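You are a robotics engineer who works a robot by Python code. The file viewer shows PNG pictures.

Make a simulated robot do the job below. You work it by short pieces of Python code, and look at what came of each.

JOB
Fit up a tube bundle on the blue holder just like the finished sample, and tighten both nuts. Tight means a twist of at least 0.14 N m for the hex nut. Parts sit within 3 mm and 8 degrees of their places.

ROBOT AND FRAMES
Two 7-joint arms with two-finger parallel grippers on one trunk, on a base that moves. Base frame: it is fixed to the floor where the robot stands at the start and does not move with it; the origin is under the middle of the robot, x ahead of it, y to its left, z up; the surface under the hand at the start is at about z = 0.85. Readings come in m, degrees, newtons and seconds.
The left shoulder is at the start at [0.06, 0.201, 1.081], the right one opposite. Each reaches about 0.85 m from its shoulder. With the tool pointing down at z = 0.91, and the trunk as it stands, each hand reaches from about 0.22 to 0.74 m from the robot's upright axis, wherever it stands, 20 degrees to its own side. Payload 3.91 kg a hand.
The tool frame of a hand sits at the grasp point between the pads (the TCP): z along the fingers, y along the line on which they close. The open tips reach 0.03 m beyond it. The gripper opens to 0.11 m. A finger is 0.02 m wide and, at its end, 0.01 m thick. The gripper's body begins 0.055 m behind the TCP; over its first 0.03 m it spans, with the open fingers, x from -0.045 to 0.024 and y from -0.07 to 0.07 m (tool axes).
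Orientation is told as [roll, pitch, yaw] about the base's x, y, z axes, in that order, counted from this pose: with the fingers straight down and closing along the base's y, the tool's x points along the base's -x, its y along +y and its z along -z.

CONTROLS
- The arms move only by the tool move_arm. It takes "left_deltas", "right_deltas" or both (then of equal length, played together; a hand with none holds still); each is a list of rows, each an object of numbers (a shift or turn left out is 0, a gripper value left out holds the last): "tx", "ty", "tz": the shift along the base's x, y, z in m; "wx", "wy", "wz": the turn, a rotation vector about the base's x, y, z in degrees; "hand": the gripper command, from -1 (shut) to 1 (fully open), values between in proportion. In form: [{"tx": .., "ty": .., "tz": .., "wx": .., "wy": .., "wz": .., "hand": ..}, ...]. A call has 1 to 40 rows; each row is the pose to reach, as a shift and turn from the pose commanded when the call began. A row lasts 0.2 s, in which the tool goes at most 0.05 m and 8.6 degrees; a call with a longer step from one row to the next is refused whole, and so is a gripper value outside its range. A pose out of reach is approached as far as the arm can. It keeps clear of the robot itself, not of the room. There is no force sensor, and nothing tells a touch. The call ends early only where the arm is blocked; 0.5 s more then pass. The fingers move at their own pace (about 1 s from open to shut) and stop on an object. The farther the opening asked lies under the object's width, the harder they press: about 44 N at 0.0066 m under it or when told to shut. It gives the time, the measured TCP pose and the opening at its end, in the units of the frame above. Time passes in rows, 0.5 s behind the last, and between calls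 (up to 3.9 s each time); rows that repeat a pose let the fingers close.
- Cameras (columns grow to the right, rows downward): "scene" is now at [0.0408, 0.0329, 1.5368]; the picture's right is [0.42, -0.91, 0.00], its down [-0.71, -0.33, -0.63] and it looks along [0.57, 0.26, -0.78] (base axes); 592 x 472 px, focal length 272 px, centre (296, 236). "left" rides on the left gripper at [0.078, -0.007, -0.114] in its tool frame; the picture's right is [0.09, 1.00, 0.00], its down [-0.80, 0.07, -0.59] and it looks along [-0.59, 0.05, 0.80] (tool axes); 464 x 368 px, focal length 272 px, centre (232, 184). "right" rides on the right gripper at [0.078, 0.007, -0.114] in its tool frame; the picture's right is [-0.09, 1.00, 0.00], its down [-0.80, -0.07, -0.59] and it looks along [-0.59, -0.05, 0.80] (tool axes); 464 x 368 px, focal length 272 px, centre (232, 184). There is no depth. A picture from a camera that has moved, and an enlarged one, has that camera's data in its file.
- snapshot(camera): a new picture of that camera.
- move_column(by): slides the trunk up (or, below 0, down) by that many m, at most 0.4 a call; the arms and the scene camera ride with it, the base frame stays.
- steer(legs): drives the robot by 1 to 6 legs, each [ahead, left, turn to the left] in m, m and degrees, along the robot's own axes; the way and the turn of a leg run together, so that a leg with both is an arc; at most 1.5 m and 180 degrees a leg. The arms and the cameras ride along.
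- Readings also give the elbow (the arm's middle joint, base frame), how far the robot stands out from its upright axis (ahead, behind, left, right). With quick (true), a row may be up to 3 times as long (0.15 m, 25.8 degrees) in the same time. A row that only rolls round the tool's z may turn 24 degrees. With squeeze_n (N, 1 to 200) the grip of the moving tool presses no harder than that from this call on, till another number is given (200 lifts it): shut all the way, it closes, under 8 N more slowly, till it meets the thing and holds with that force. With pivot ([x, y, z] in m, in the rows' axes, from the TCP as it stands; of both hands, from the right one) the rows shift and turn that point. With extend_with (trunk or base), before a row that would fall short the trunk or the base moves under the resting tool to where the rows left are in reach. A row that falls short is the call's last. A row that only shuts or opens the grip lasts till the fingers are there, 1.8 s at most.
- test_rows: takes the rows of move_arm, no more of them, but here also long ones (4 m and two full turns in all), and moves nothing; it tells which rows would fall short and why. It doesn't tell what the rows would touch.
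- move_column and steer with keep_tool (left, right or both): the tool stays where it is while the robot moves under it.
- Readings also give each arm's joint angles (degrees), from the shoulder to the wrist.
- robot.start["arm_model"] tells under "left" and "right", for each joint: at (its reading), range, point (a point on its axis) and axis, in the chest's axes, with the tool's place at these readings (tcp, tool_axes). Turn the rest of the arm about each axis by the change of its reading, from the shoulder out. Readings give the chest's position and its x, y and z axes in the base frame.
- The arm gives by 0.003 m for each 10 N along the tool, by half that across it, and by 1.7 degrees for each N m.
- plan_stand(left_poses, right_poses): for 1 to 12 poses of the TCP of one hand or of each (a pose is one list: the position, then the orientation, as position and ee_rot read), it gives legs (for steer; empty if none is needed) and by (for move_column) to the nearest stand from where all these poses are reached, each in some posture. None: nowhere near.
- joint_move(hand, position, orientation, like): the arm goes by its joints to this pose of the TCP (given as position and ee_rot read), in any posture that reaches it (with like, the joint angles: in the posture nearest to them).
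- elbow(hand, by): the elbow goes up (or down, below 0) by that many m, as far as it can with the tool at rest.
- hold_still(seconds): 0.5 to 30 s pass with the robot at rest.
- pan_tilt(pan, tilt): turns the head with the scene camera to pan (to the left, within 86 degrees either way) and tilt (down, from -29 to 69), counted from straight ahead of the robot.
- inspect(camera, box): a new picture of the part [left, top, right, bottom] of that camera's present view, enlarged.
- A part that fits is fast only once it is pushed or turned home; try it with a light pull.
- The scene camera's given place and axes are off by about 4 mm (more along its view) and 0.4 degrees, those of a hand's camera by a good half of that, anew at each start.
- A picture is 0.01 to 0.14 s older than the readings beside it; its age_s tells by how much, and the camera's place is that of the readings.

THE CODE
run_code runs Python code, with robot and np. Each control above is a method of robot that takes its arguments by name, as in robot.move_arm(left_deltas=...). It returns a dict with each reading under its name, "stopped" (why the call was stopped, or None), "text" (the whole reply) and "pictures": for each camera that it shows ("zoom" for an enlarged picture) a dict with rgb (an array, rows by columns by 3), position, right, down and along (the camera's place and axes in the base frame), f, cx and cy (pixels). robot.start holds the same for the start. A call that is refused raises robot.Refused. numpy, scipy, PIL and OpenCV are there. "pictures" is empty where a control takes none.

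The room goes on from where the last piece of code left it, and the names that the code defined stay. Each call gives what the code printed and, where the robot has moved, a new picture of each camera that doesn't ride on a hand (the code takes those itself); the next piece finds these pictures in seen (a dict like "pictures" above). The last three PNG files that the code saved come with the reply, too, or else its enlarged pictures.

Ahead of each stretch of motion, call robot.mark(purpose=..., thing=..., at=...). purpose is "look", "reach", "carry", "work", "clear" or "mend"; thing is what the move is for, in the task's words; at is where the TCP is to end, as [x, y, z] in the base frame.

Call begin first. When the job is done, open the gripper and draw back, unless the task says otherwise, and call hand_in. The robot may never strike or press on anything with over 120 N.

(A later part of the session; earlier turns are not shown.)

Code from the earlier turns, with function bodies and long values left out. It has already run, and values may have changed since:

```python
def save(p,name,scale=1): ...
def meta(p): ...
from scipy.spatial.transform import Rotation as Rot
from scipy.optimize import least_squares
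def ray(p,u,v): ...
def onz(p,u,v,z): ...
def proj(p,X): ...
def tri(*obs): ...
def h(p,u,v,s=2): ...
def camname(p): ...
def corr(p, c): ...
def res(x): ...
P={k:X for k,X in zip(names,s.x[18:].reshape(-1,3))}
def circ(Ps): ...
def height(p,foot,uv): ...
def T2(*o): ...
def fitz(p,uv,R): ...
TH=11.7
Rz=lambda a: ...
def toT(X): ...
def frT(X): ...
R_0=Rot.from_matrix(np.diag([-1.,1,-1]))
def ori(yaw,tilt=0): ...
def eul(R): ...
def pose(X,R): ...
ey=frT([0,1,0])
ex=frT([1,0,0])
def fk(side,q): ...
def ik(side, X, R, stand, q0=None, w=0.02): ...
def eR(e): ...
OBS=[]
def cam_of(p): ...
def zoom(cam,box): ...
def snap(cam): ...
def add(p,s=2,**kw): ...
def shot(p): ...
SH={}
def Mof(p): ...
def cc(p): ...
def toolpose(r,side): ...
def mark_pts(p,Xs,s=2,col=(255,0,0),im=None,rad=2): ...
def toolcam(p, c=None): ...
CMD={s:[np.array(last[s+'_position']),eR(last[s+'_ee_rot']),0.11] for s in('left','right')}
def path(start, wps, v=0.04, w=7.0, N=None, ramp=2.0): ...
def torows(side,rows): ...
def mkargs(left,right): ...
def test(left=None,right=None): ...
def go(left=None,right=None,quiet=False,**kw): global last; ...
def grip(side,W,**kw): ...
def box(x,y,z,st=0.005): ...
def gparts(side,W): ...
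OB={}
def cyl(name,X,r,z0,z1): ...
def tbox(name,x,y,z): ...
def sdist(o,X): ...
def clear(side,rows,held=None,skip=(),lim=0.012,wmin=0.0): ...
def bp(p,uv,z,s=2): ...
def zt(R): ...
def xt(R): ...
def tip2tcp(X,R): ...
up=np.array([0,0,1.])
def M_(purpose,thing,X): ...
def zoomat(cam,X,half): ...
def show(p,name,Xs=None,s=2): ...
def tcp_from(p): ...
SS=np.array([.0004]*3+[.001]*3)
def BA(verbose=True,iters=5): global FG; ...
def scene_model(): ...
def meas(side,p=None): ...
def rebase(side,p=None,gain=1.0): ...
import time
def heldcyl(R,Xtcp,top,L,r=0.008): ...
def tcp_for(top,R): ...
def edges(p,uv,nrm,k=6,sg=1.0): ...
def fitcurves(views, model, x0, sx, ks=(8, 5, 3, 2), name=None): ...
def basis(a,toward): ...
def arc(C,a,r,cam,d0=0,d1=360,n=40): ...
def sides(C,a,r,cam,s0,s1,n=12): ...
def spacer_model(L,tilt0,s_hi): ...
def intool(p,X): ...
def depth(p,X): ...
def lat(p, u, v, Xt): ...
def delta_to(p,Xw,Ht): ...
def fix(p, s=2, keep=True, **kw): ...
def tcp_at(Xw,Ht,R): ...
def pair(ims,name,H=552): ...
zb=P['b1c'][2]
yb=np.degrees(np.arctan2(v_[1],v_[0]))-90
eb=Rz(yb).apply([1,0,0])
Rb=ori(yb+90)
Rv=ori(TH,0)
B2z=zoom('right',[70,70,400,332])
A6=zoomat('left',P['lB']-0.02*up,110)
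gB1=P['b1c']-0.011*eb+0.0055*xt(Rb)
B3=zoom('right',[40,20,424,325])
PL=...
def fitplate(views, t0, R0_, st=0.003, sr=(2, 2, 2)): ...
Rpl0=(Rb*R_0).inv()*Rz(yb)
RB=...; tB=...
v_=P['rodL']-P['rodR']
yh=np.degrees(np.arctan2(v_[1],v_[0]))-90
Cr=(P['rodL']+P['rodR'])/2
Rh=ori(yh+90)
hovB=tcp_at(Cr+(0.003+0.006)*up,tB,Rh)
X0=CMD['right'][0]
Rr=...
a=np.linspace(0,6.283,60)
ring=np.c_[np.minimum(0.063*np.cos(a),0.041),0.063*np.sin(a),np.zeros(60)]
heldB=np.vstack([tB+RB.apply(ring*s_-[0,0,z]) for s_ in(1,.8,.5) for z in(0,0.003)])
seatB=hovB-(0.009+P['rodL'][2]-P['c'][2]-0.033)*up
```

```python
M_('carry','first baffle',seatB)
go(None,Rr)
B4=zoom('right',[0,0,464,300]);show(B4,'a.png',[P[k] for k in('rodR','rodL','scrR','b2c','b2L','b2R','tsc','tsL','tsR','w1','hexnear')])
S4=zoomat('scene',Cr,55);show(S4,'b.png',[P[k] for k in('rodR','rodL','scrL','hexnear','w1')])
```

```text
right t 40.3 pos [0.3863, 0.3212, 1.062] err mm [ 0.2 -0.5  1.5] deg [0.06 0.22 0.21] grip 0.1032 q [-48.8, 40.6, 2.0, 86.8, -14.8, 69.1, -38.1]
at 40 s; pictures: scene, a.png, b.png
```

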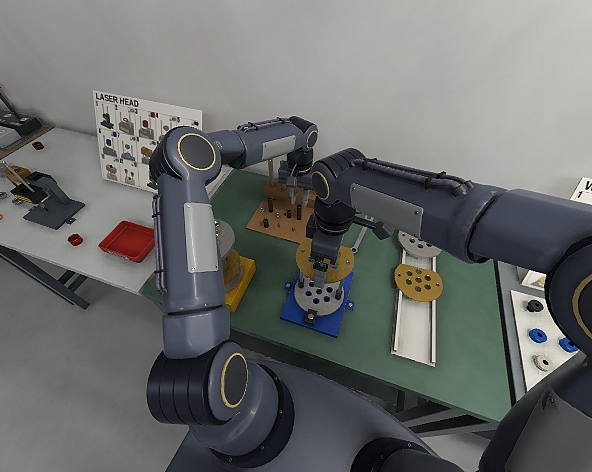

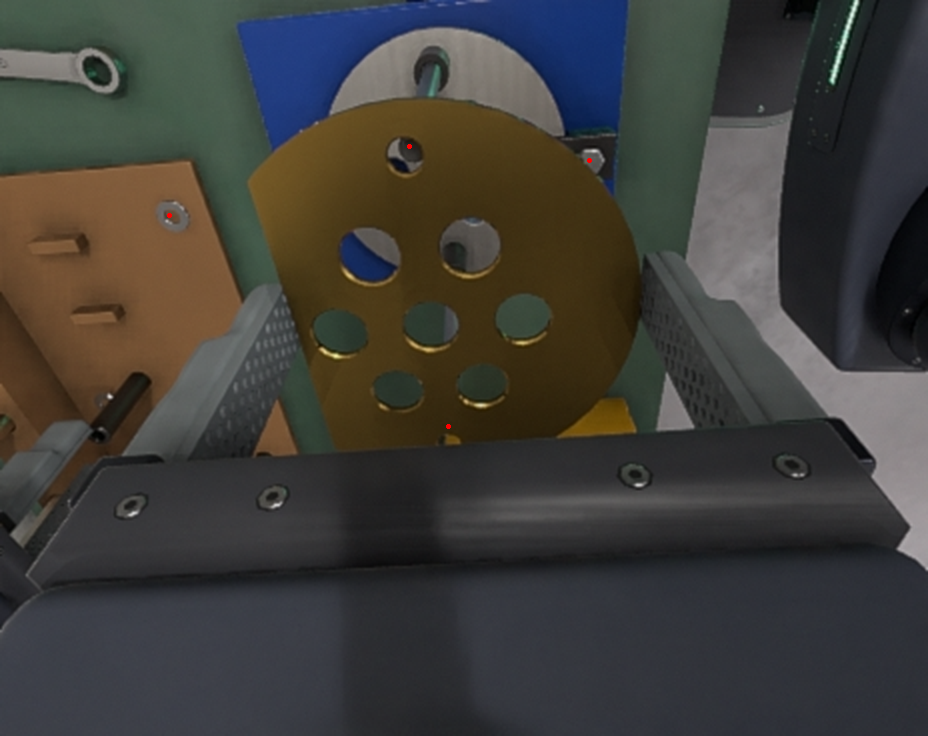

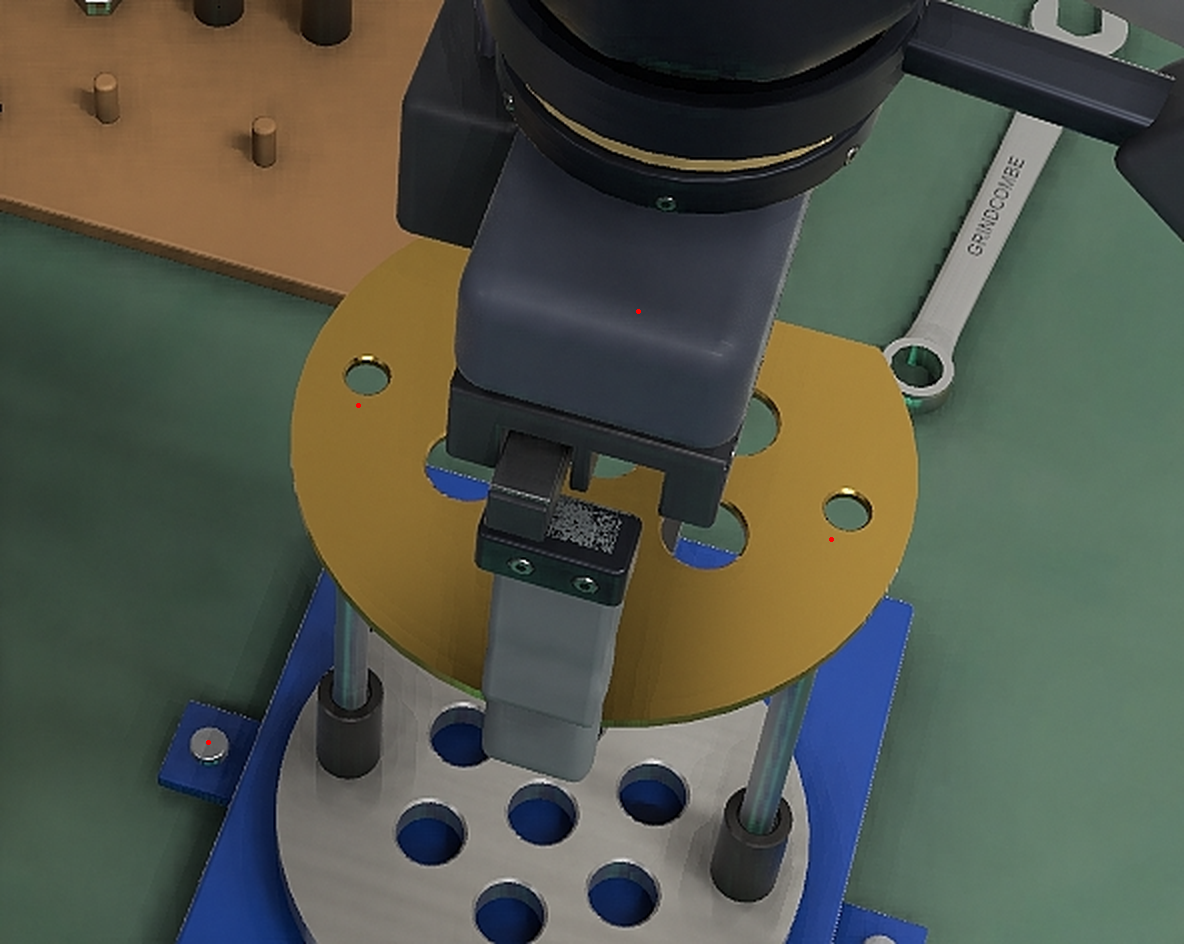

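```python
B4z=zoom('right',[165,0,285,95]);show(B4z,'a.png',[P[k] for k in('rodR','hexnear')])
B4y=zoom('right',[60,55,330,225]);show(B4y,'b.png')
```

```text
at 40 s; pictures: a.png, b.png
```

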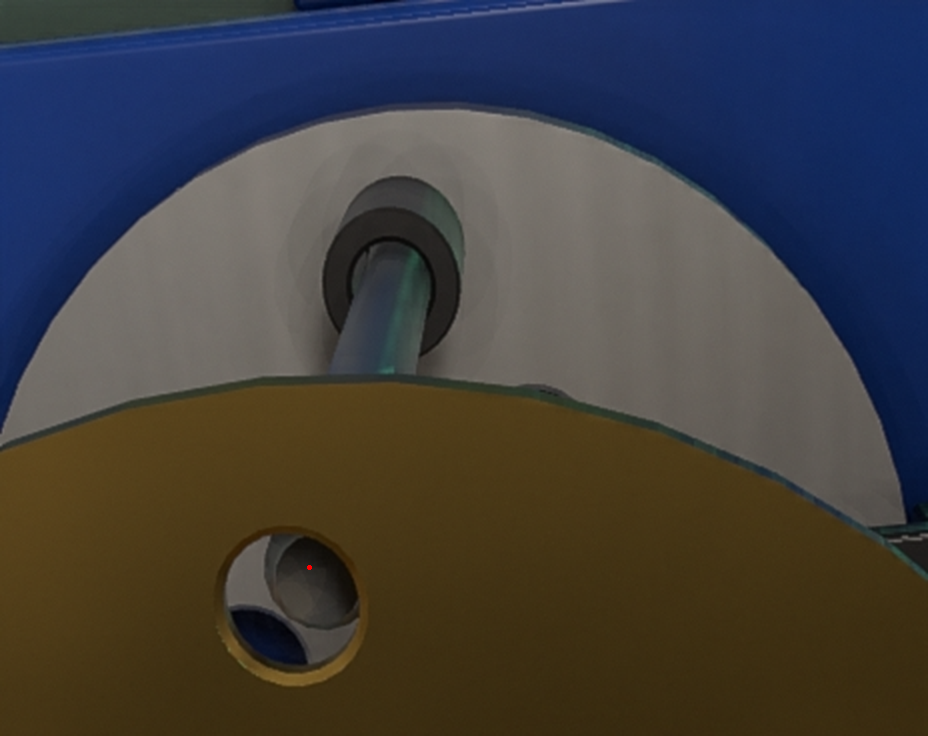

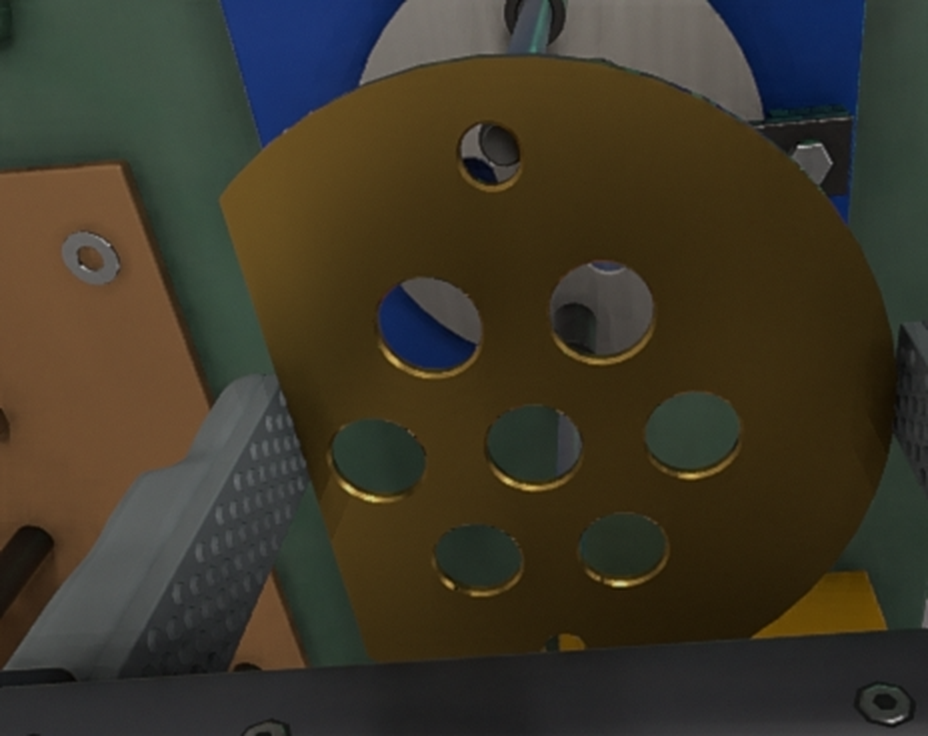

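```python
fix(S4,scrL=(209,744),c=(542.5,813.5),nearL=(430.5,833),near=(510,913),nearR=(623,892.5),farR=(653.5,793),p1=(105,82),p2=(263.5,125))
OBS.append(('rodR',B4z,317.5/2,583/2))
fix(B4y,w1=(91,257.5),hexnear=(810.5,163.5))
rebase('right',B4z)
T,R=meas('right',B4z);t0=T+(R*R_0).apply(tB);R0w=R*R_0*RB
oh=dict(c=(534,447.5),f=(377.5,460),n=(693.5,435),fR=(430,328),nR=(602.5,312),fL=(478,560),nL=(623,549.5))
for views in ([(cc(B4y),oh),(cc(B4z),dict(R=(291.5,606)))],[(cc(B4y),oh),(cc(B4z),dict(R=(291.5,606))),(cc(S4),dict(L=(367,375),R=(847,509.5)))]):
    t,Rw=fitplate(views,t0,R0w,sr=(.7,.7,.7))
    print((t-t0)*1000,eul(Rw),[(toT(P['rod'+k]-t-Rw.apply(list(PL[k])+[0]))*1000).round(2) for k in 'LR'])
```

```text
fix [-0.15 -0.07  0.41 -0.02  0.24  0.5 ] res 0.8
fix [-0.27 -0.6  -1.24 -1.61 -1.22 -0.35] res 2.2
right settled err [ 1.1 -1.2  0.9] deg [0.1  0.21 0.21] total [ 0.1 -0.9  1.6]
plate res 1.3 turn [ 0.   -0.11 -0.01]
[-0.0657  0.156   0.0495] [ 0.1776 -0.0795 11.8252] [array([ -0.47,   1.05, -10.11]), array([-0.88,  1.11, -9.79])]
plate res 2.7 turn [-0.18 -0.18 -0.1 ]
[-0.0204 -0.0337  0.523 ] [-0.0137 -0.1124 11.7314] [array([ -0.55,   1.25, -10.41]), array([ -0.81,   1.31, -10.43])]
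at 40 s; pictures: none, as the robot has not moved
```

```python
Rh=Rz(-0.15)*CMD['right'][1]
X=CMD['right'][0]+frT([-0.0007,0.0012,-0.0053])
go(None,path(CMD['right'],[(X,Rh,0)],v=0.004,ramp=1))
B5z=zoom('right',[165,0,285,95]);show(B5z,'a.png',s=1)
S5=zoomat('scene',Cr,55);show(S5,'b.png')
```

```text
right t 41.8 pos [0.3864, 0.3226, 1.0564] err mm [0.2 1.  0.3] deg [-0.16  0.27 -0.24] grip 0.1032 q [-48.9, 41.0, 1.9, 87.1, -14.8, 68.4, -37.4]
at 42 s; pictures: scene, a.png, b.png
```

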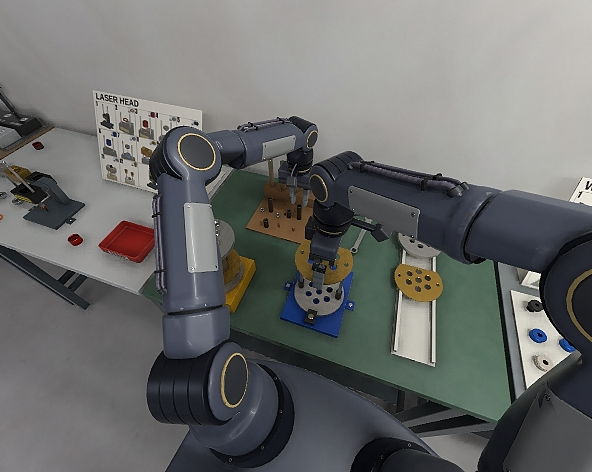

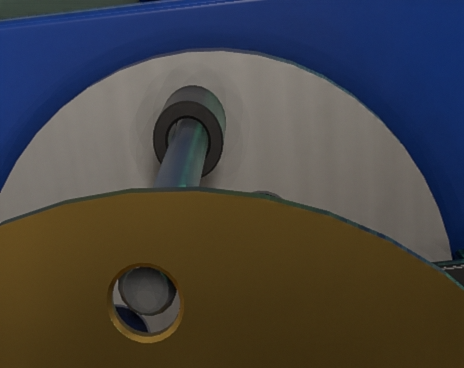

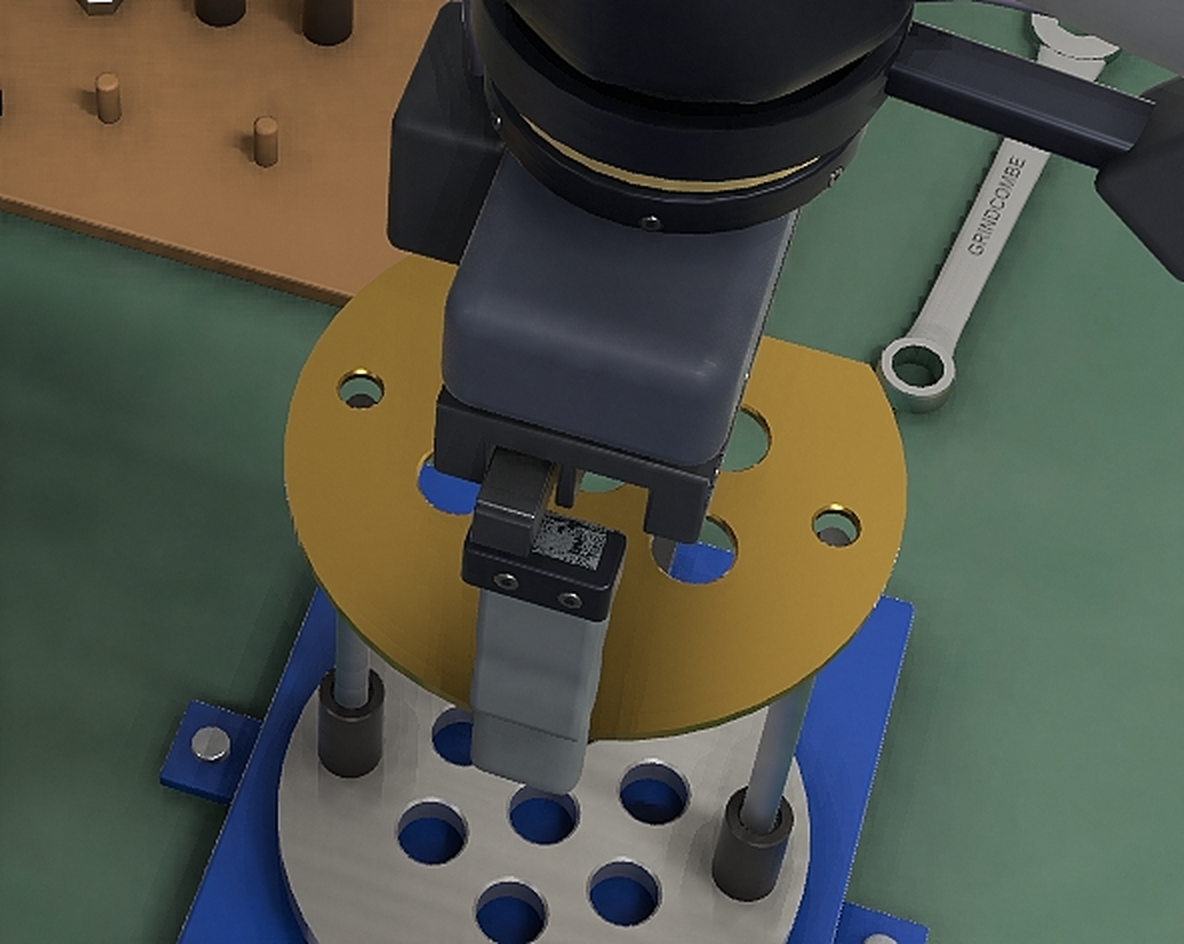

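```python
X0=CMD['right'][0]+frT([0.0004,0,0]);seatB=X0-0.122*up
Rr=path(CMD['right'],[(X0-0.012*up,Rh,0,0,0.005),(seatB+0.01*up,Rh,0,0,0.022),(seatB,Rh,0,0,0.007)],ramp=1)
go(None,Rr)
B6=zoom('right',[60,20,380,270]);show(B6,'a.png',[P[k] for k in('scrR','hexnear','hexfar')])
S6=zoomat('scene',P['c']+0.04*up,55);show(S6,'b.png',s=1)
```

```text
right t 44.1 pos [0.3852, 0.3216, 0.9346] err mm [-1.4 -0.1  0.5] deg [-0.14  0.18  0.16] grip 0.1032 q [-46.5, 51.7, 0.2, 95.3, -18.3, 49.3, -35.2]
at 44 s; pictures: scene, a.png, b.png
```

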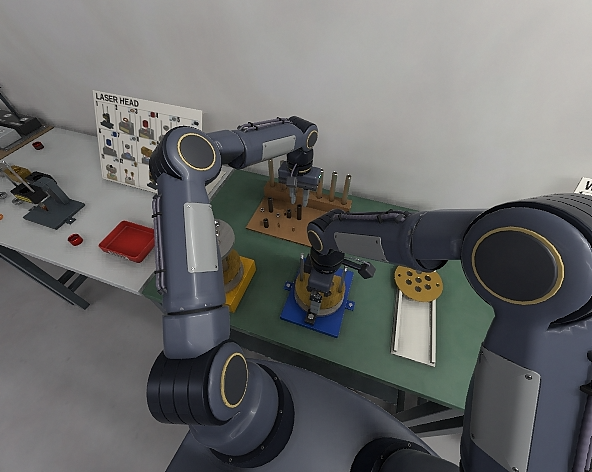

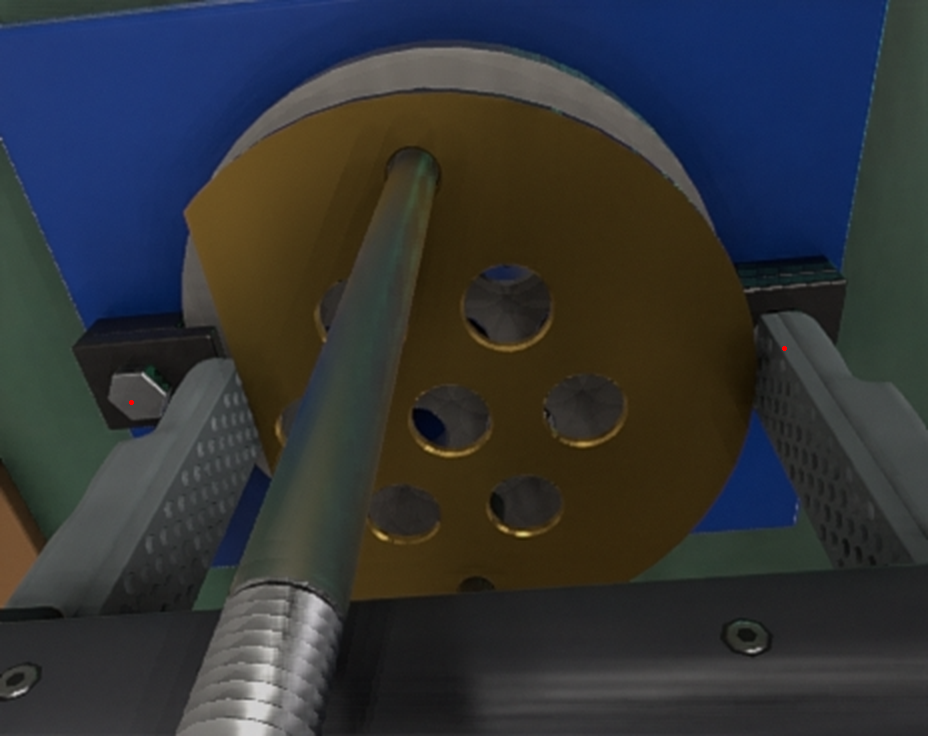

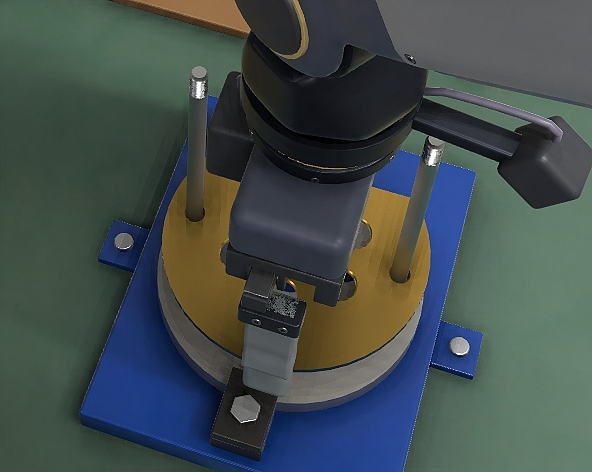

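```python
cyl('baf1',Cr,0.063,0.906,0.9095)
X0=CMD['right'][0]
Ra=[(X0,Rh,0.11),(X0,Rh,0.11)]+path((X0,Rh,0.11),[(X0+0.075*up,Rh,0.11,0.03,0.025),(X0+0.09*up-0.14*ey+0.003*ex,Rh,0.11)])
clear('right',Ra,lim=0.015)
M_('clear','first baffle',Ra[-1][0]);go(None,Ra)
S7=zoomat('scene',P['c']+0.05*up,55);show(S7,'a.png',[Cr*[1,1,0]+[0,0,P['c'][2]+0.033]+Rz(yh).apply(list(PL[k])+[0]) for k in PL])
```

```text
right 11 rows; near: {('fingers', 'baf1'): (np.float64(-1.2), 1), ('body', 'rodL'): (np.float64(7.1), 1), ('wrist', 'rodR'): (np.float64(13.3), 1)}
right t 47.7 pos [0.4172, 0.1849, 1.0218] err mm [-0.8 -0.3 -2.3] deg [-0.16  0.27  0.16] grip 0.1098 q [-36.3, 28.5, -2.4, 106.0, -18.1, 58.5, -50.3]
at 48 s; pictures: scene, a.png
```

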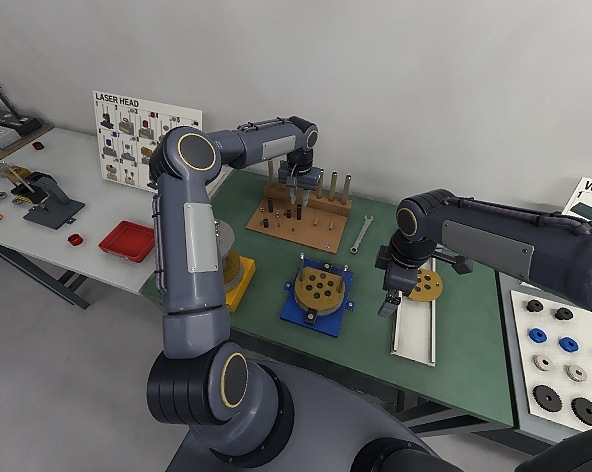

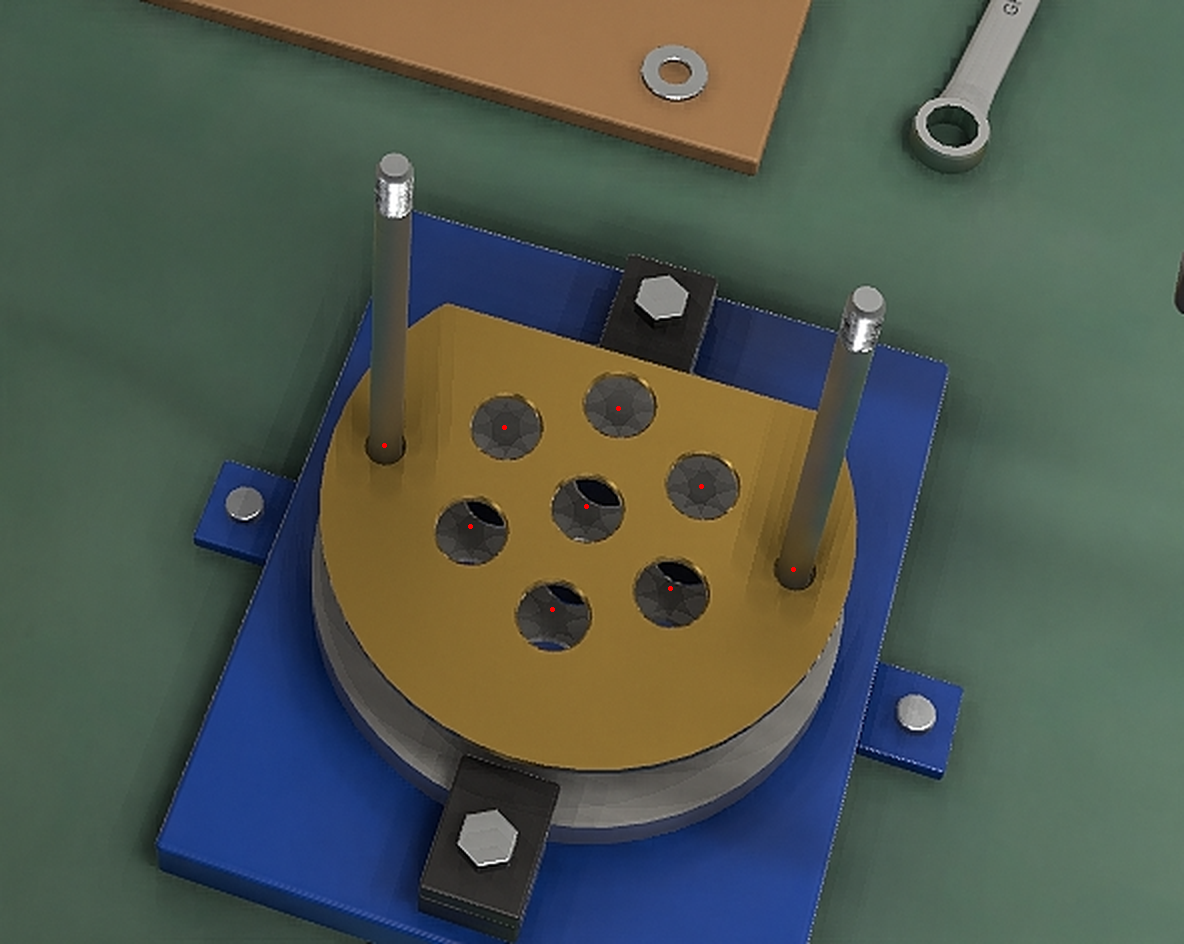

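```python
v_=P['b2L']-P['b2R'];yb2=np.degrees(np.arctan2(v_[1],v_[0]))-90;eb2=Rz(yb2).apply([1,0,0]);print(yb2,P['b2c'])
Rb2=ori(yb2-90)
gB2=P['b2c']-0.011*eb2;gB2[2]=zb-0.0062+0.03
X0=CMD['right'][0]
Rr=path(CMD['right'],[(frT([0.50,0.02,1.015]),ori(yb2+35),0.11,0.04),(gB2+0.06*up,ori(yb2-60),0.11,0.04),(gB2+0.013*up,Rb2,0.11,0,0.012)],w=7.8)
clear('right',Rr,lim=0.03)
gLB=P['lB']+(0.03-0.016)*up
Lr=path(CMD['left'],[(gLB,Rv,0.027)],v=0.012)
clear('left',Lr)
test(Lr,Rr)
```

```text
12.969553367376065 [0.5656 0.1142 0.8726]
right 26 rows; near: {('fingers', 'rack'): (np.float64(19.5), 26), ('fingers', 'table'): (np.float64(25.0), 26)}
left 5 rows; near: {('fingers', 'lB'): (np.float64(5.1), 5)}
every row is in reach
at 48 s; pictures: scene
```

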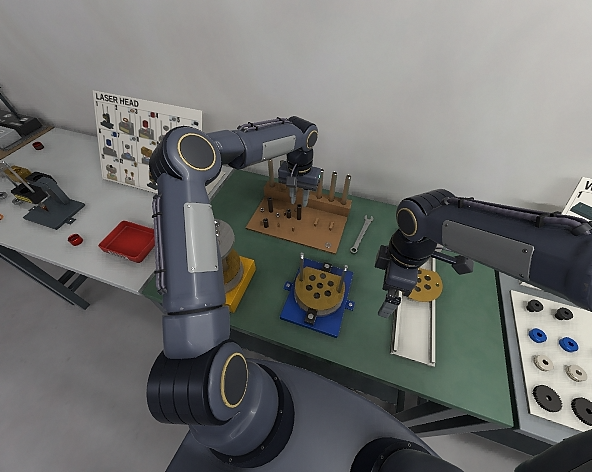

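```python
M_('reach','long spacer',gLB)
go(Lr,Rr)
A7=zoomat('left',P['lB']-0.025*up,110);show(A7,'a.png',[P[k] for k in('lB','sB','p2','p1','n1')])
B7=zoom('right',[50,30,414,319]);show(B7,'b.png',[P[k] for k in('b2c','b2L','b2R')])
```

```text
left t 53.9 pos [0.6077, 0.5144, 0.9312] err mm [2.4 0.9 0. ] deg [-0.29 -0.06 -0.1 ] grip 0.0265 q [20.6, 53.1, 28.6, 65.3, -45.4, 71.0, 20.6]
right t 53.9 pos [0.5537, 0.1115, 0.9087] err mm [-1.1 -0.3 -0.8] deg [0.07 0.12 0.13] grip 0.1098 q [-39.6, 54.9, -42.2, 91.2, 18.7, 48.0, 80.4]
at 54 s; pictures: scene, a.png, b.png
```

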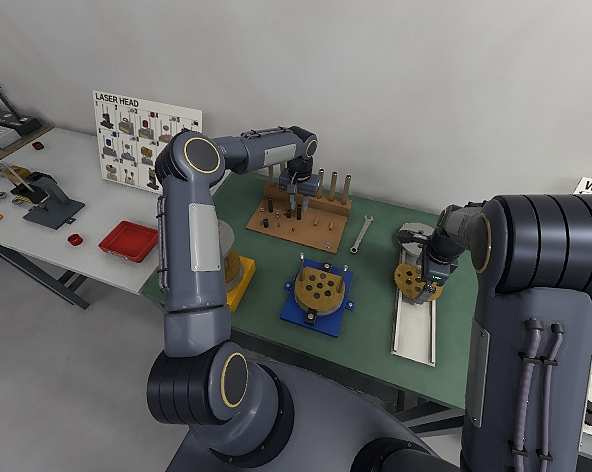

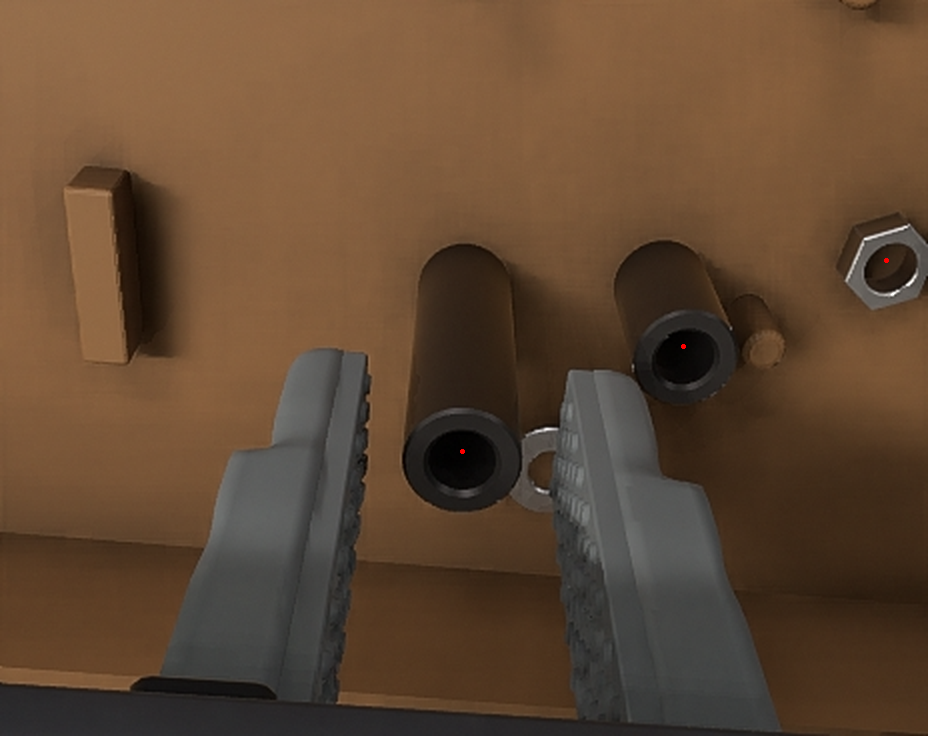

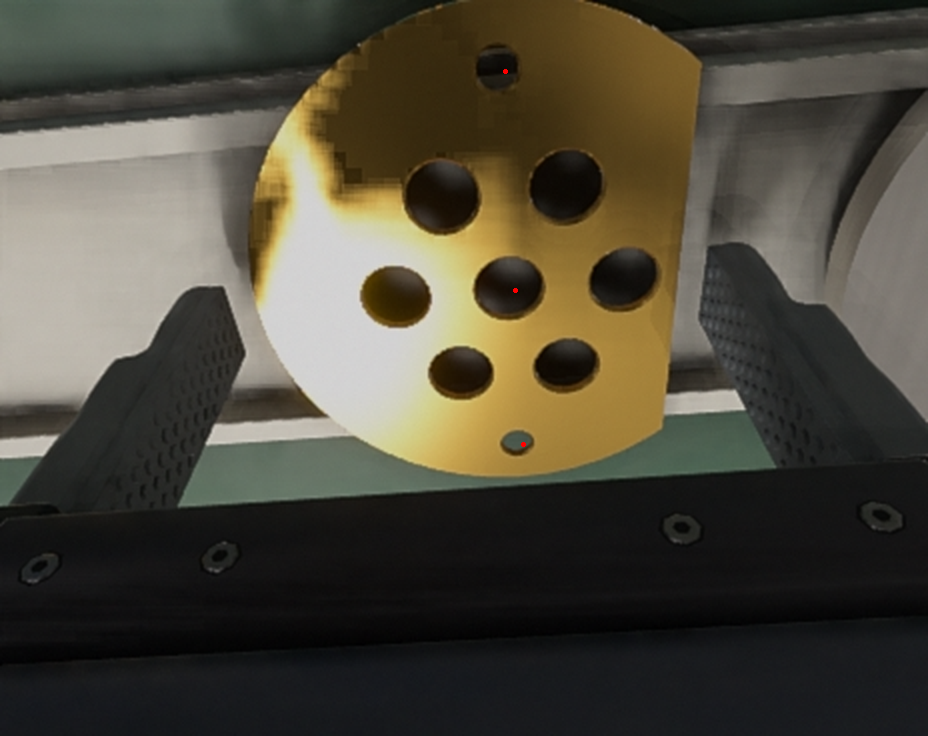

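```python
fix(A7,lB=(462,462),sB=(686,357.5),n1=(890,268))
fix(B7,b2c=(509,288.5),b2L=(497.5,68),b2R=(517,442.5))
t_=time.time();sh=BA(iters=4);print(time.time()-t_)
print(np.std([SH[k] for k in sh if k[0]!='scene'],axis=0)*1000)
for k in ('lB','lA','b2c','c','rodL','rodR','w1','t0','tsc','tsL','tsR'): print(k,P[k],toT(P[k])[:2])
rebase('left',A7);rebase('right',B7)
print(intool(A7,P['lB']),intool(B7,P['b2c']))
```

```text
fix [ 0.06 -1.54  1.14  0.21 -0.15 -0.16] res 1.0
fix [ 1.65  0.64  0.22 -0.08  0.41 -0.06] res 0.7
rms 0.48 worst [('scrL', 'left', array([0.2, 2.1])), ('hexnear', 'right', array([-0.5,  2. ])), ('hexnear', 'scene', array([ 0.9, -1.8]))] finger 1.0 [ 9.63 29.5   0.72  0.13]
scene [-3.97  0.57  9.54 -4.82 -0.23 -1.31] +- [0.75 0.81 0.8  0.97 0.94 0.85]
left [ 0.24  0.15 -3.21 -2.81  1.55  1.92] +- [0.16 0.36 0.44 0.95 0.86 0.65]
right [-0.01 -2.11 -2.34 -4.79 -1.23  1.73] +- [0.18 0.36 0.44 0.96 0.91 0.72]
0.5823688507080078
[0.6352 0.7219 0.4792 0.498  0.3305 0.3955]
lB [0.6051 0.5136 0.9173] [0.6967 0.3802]
lA [0.5861 0.6118 0.9173] [0.698  0.4803]
b2c [0.5651 0.1143 0.873 ] [ 0.5765 -0.0026]
c [0.3952 0.3303 0.8764] [0.4539 0.2433]
rodL [0.3852 0.3793 1.0269] [0.4541 0.2933]
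rodR [0.4053 0.2815 1.0269] [0.454  0.1934]
w1 [0.5554 0.3818 0.86  ] [0.6212 0.2612]
t0 [0.6596 0.6522 1.0082] [0.7781 0.5049]
tsc [0.7037 0.1471 0.8803] [0.7189 0.0013]
tsL [0.6924 0.196  0.8806] [0.7178 0.0515]
tsR [0.7149 0.0985 0.8804] [ 0.72   -0.0486]
left settled err [1.9 0.8 1. ] deg [-0.28 -0.14 -0.25] total [-0.1 -2.1  1.6]
right settled err [-0.3  0.6 -0.4] deg [0.04 0.19 0.15] total [-0.2 -0.2  1.2]
[ 0.0022 -0.0003  0.0148] [-0.0005  0.0108  0.0361]
at 54 s; pictures: none, as the robot has not moved
```

```python
X0=CMD['left'][0]
HT=intool(A7,P['lB']);HT[1]=0;upt=(meas('left',A7)[1]*R_0).inv().apply(up);HB=HT-0.06*upt;HB[1]=0;print(HB)
go([(X0,Rv,0.0),(X0,Rv,0.0)])
del OB['lB']
Rp=ori(TH-25,0)
hov=tcp_at(P['rodR']+0.007*up,HB,Rp)
Lr=path(CMD['left'],[(X0+0.022*up,Rv,0,0.0,0.012),(X0+0.08*up,Rv,0,0.04,0.03),(X0+0.2*up-0.12*ex-0.08*ey,ori(TH-12),0,0.08),(hov+0.025*up,Rp,0,0.025),(hov,Rp,0,0,0.012)])
held=heldcyl(Rv,X0,X0+(Rv*R_0).apply(HT),0.06)
clear('left',Lr,held,wmin=0.016)
seat=hov-(0.007+P['rodR'][2]-P['c'][2]-0.033)*up
M_('carry','long spacer',seat)
go(Lr)
H5=zoomat('left',P['rodR']+0.025*up,70);show(H5,'a.png',[P['rodR']])
S8=zoomat('scene',Cr-0.02*up,55);show(S8,'b.png',[P['rodR'],P['rodL']])
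```

```text
[0.0023 0.     0.0748]
left t 54.9 pos [0.6079, 0.5147, 0.9313] err mm [ 0.8  0.3 -0.9] deg [-0.31  0.04  0.3 ] grip 0.015 q [20.6, 53.1, 28.5, 65.1, -45.3, 71.1, 20.9]
left 17 rows; near: {('held', 'table'): (np.float64(4.3), 1), ('held', 'tray'): (np.float64(0.3), 1), ('held', 'rodR'): (np.float64(7.8), 17)}
left t 58.7 pos [0.4075, 0.2805, 1.1085] err mm [-0.1 -0.4 -0.3] deg [0.12 0.07 0.4 ] grip 0.015 q [3.1, 22.6, 45.8, 101.0, -31.3, 79.5, 33.9]
at 59 s; pictures: scene, a.png, b.png
```

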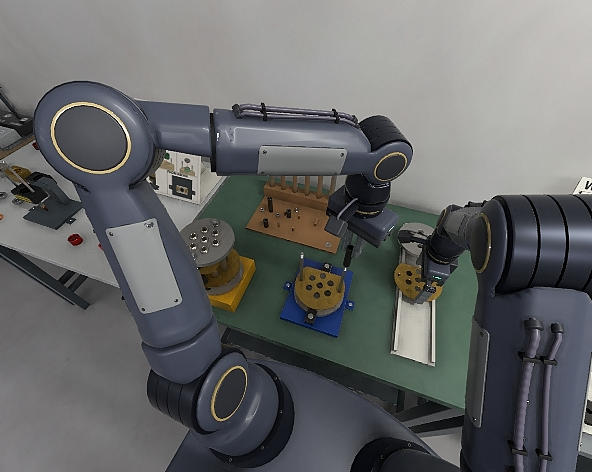

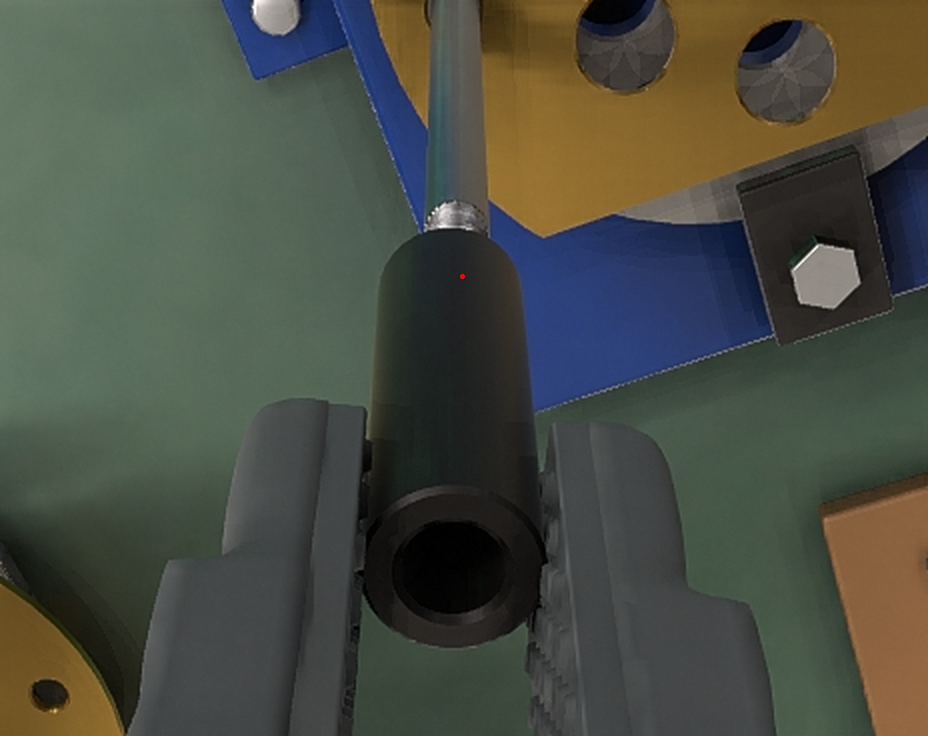

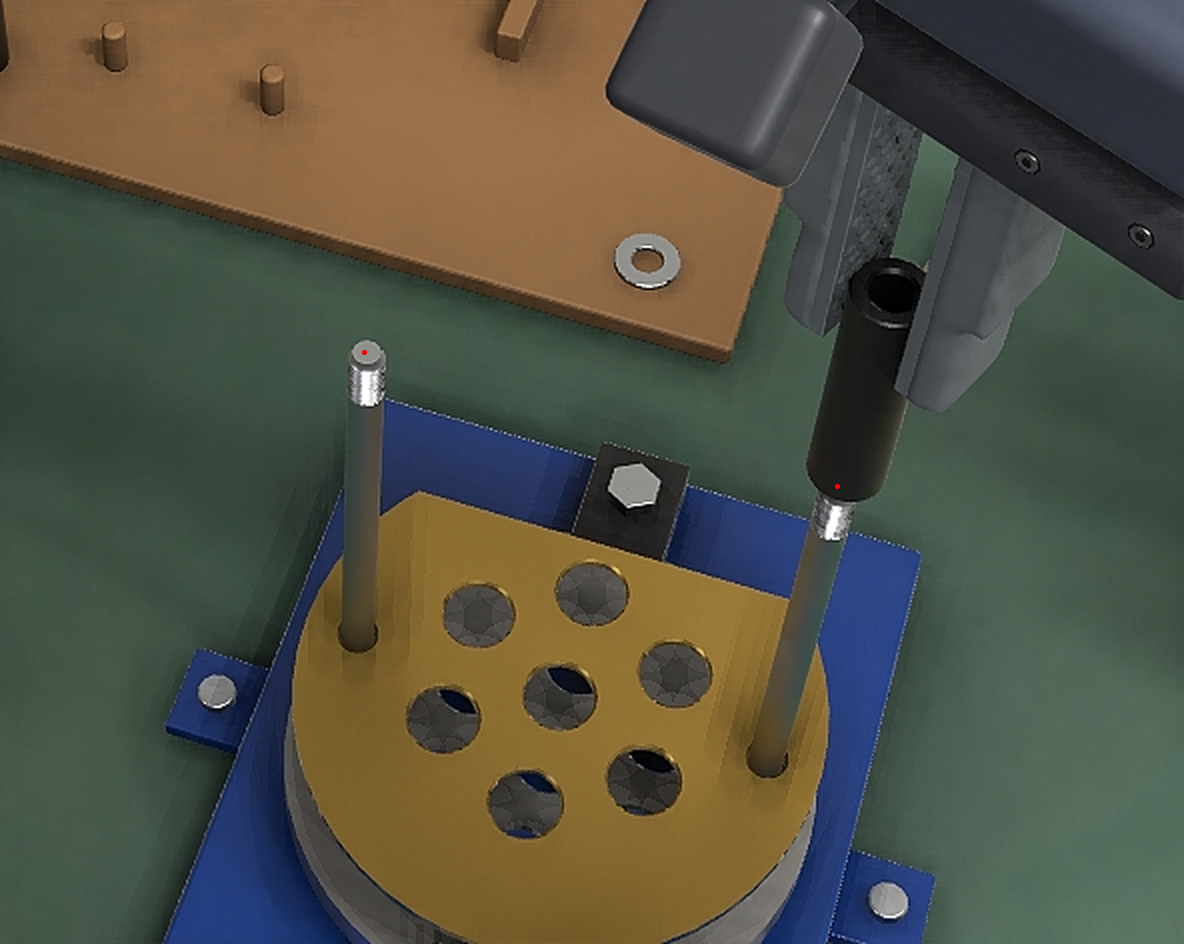

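```python
H5b=zoomat('left',P['rodL'],45);show(H5b,'a.png',[P['rodL']],s=1)
fix(S8,rodL=(366.5,352.5),scrL=(217,690.5),scrR=(888,901),hexfar=(634,485.5),w1=(647,260.5),p1=(113.5,31),p2=(272,74))
fix(H5,hexfar=(825.5,275),scrR=(275.5,12),b2L=(49,695.5))
def cylmodel(L,r,hi,ch=0.0004,arcdeg=70):
    def m(x,i,c):
        a=Rot.from_euler('xy',[x[3],x[4]],degrees=True).apply([0,0,1.])
        return [arc(x[:3]+a*ch,a,r,c,-arcdeg,arcdeg,20)]+sides(x[:3],a,r,c,0.003,hi[i],16)
    return m
def fitheld(pH,pS,Hb,L,r,hi,name='b.png',ch=0.0004,ks=(8,5,3,2)):
    T,R=meas(pH['cam'],pH);B=T+(R*R_0).apply(Hb)
    views=[(pH,cc(pH))]+([(pS,cc(pS))] if pS is not None else [])
    x,sd,e=fitcurves(views,cylmodel(L,r,hi,ch),np.r_[B,0,0],[.002,.002,.0008,1,1],ks=ks,name=name)
    print('bottom',x[:3],'vs hand model',(toT(x[:3]-B)*1000).round(2),'tilt',x[3:].round(2),'sd',(sd[:3]*1000).round(2),'e',round(e,2));return x
x=fitheld(H5,S8,HB,0.06,0.0079,[0.035,0.035])
print(toT(P['rodR']-x[:3])*1000)
```

```text
fix [-0.19  0.22 -0.06  0.38  0.04 -0.32] res 0.8
fix [ 0.79  0.11 -0.07  0.08  0.19  0.37] res 1.4
bottom [0.4043 0.281  1.0349] vs hand model [-0.2  -0.18  0.06] tilt [-0.33  1.99] sd [0.18 0.06 0.36] e 0.16
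[ 1.1002  0.2998 -7.9888]
at 59 s; pictures: a.png, b.png
```

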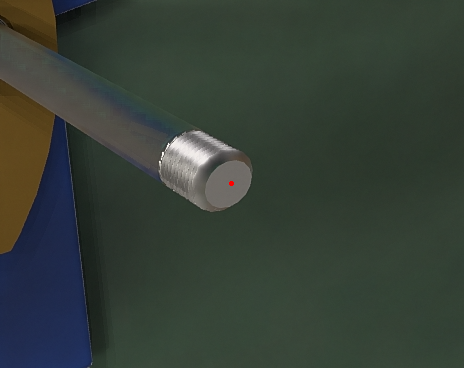

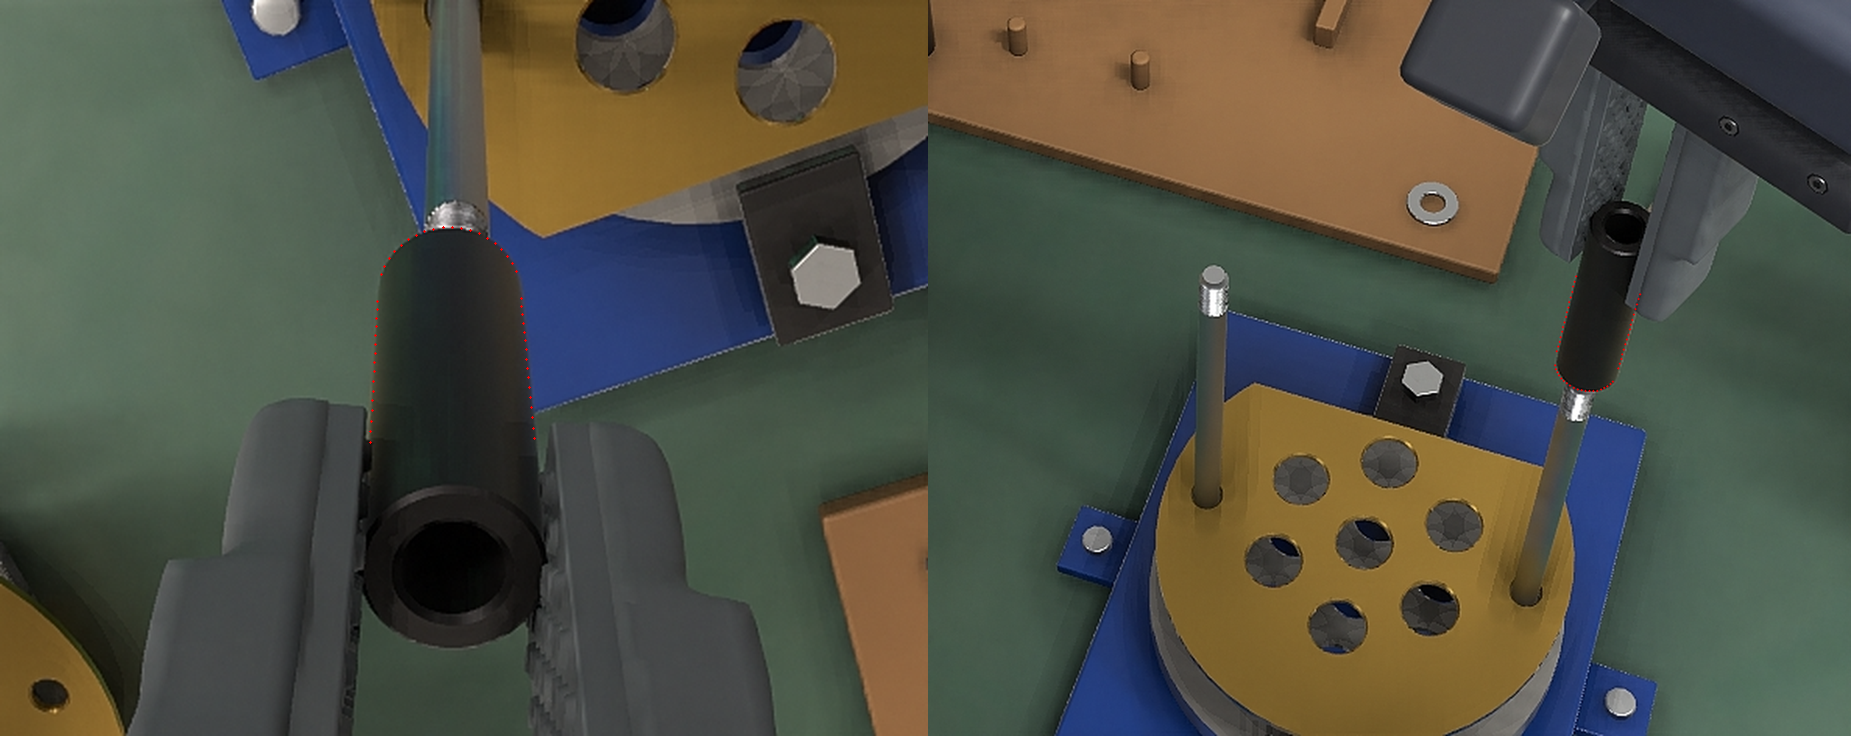

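```python
fix(H5b,s=1,rodL=(227.5,184.5))
d=delta_to(H5,P['rodR'],HB);print(toT(d)*1000)
rebase('left',H5)
d=0.5*(d+P['rodR']-x[:3])
def insert(side,d,depth,R,v=0.022,W=0):
    X0=CMD[side][0];dxy=np.r_[d[:2],0];seat=X0+dxy+up*(d[2]-depth)
    return path(CMD[side],[(X0+dxy+min(-0.001,d[2]+0.003)*up,R,W,0.0,0.003),(X0+dxy+(d[2]-0.007)*up,R,W,0,0.005),(seat+0.008*up,R,W,0,v),(seat,R,W,0,0.006)],ramp=1)
Lr=insert('left',d,P['rodR'][2]-P['c'][2]-0.033,Rp)
clear('left',Lr,None,wmin=0.016,lim=0.02)
go(Lr)
H6=zoomat('left',np.r_[P['rodR'][:2],0.94],100);show(H6,'a.png',s=1)
S9=zoomat('scene',P['c']+0.05*up,55);show(S9,'b.png',[Cr*[1,1,0]+[0,0,P['c'][2]+0.033]+Rz(yh).apply(list(PL[k])+[0]) for k in PL],s=1)
```

```text
fix [ 0.61 -0.17  0.15 -0.36  0.55  0.22] res 1.5
[ 0.9559  0.2276 -7.6209]
left settled err [-0.9 -0.3  0.6] deg [-0.05  0.    0.27] total [-1.  -2.5  2.2]
left 11 rows; near: {('fingers', 'rodR'): (np.float64(3.3), 7), ('body', 'rodR'): (np.float64(12.0), 11)}
left t 61.2 pos [0.4069, 0.2816, 0.9824] err mm [-0.7  0.5 -1.6] deg [0.  0.  0.4] grip 0.015 q [3.8, 33.2, 38.6, 113.2, -43.6, 60.4, 42.2]
at 61 s; pictures: scene, a.png, b.png
```

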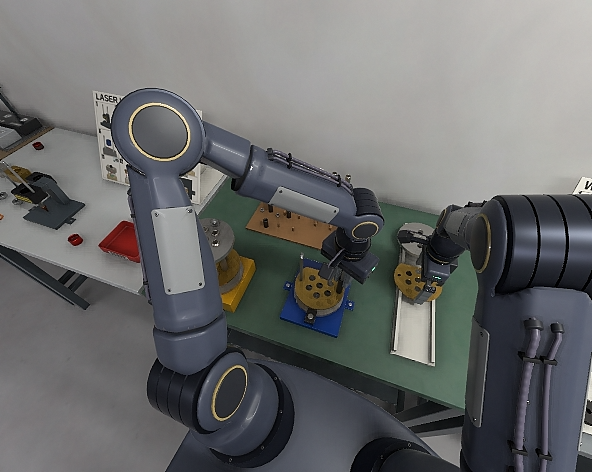

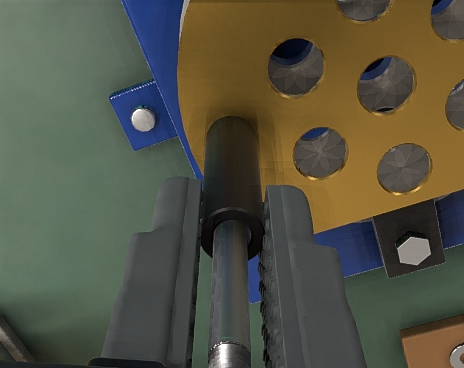

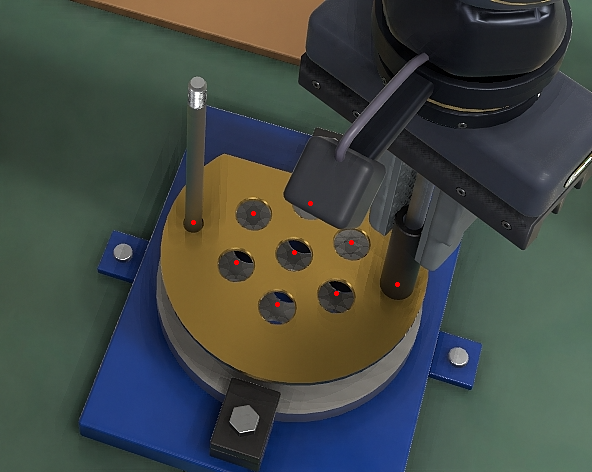

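```python
cyl('s2R',P['rodR'],0.008,0.909,0.9695)
X0=CMD['left'][0]
La=[(X0,Rp,0.03),(X0,Rp,0.03)]+path((X0,Rp,0.03),[(X0+0.088*up,Rp,0.03)])
clear('left',La)
M_('clear','long spacer',La[-1][0]);go(La)
gLA=P['lA']+(0.03-0.016)*up
Lb=path(CMD['left'],[(frT([0.57,0.31,1.085]),ori(TH-12),0.03,0.06),(gLA+0.075*up,Rv,0.03,0.05),(gLA+0.02*up,Rv,0.03,0,0.03),(gLA,Rv,0.03,0,0.012)])
clear('left',Lb,lim=0.02)
M_('reach','long spacer',gLA);go(Lb)
A8=zoomat('left',P['lA']-0.025*up,110);show(A8,'a.png',[P[k] for k in('lA','sB','n2','n1','sA')])
```

```text
left 7 rows; near: {('fingers', 'rodR'): (np.float64(10.3), 1), ('fingers', 's2R'): (np.float64(6.9), 1)}
left t 64.2 pos [0.4079, 0.2834, 1.071] err mm [ 0.3  2.3 -1. ] deg [-0.07  0.12 -0.2 ] grip 0.03 q [4.7, 25.1, 44.9, 105.6, -34.3, 73.5, 35.0]
left 16 rows; near: {('fingers', 'rodR'): (np.float64(15.9), 1), ('fingers', 'lA'): (np.float64(6.4), 14)}
left t 67.5 pos [0.5873, 0.6132, 0.9312] err mm [ 1.2  1.4 -0.1] deg [-0.2  -0.04  0.1 ] grip 0.03 q [29.1, 51.5, 27.3, 60.8, -43.2, 71.9, 8.2]
at 68 s; pictures: scene, a.png
```

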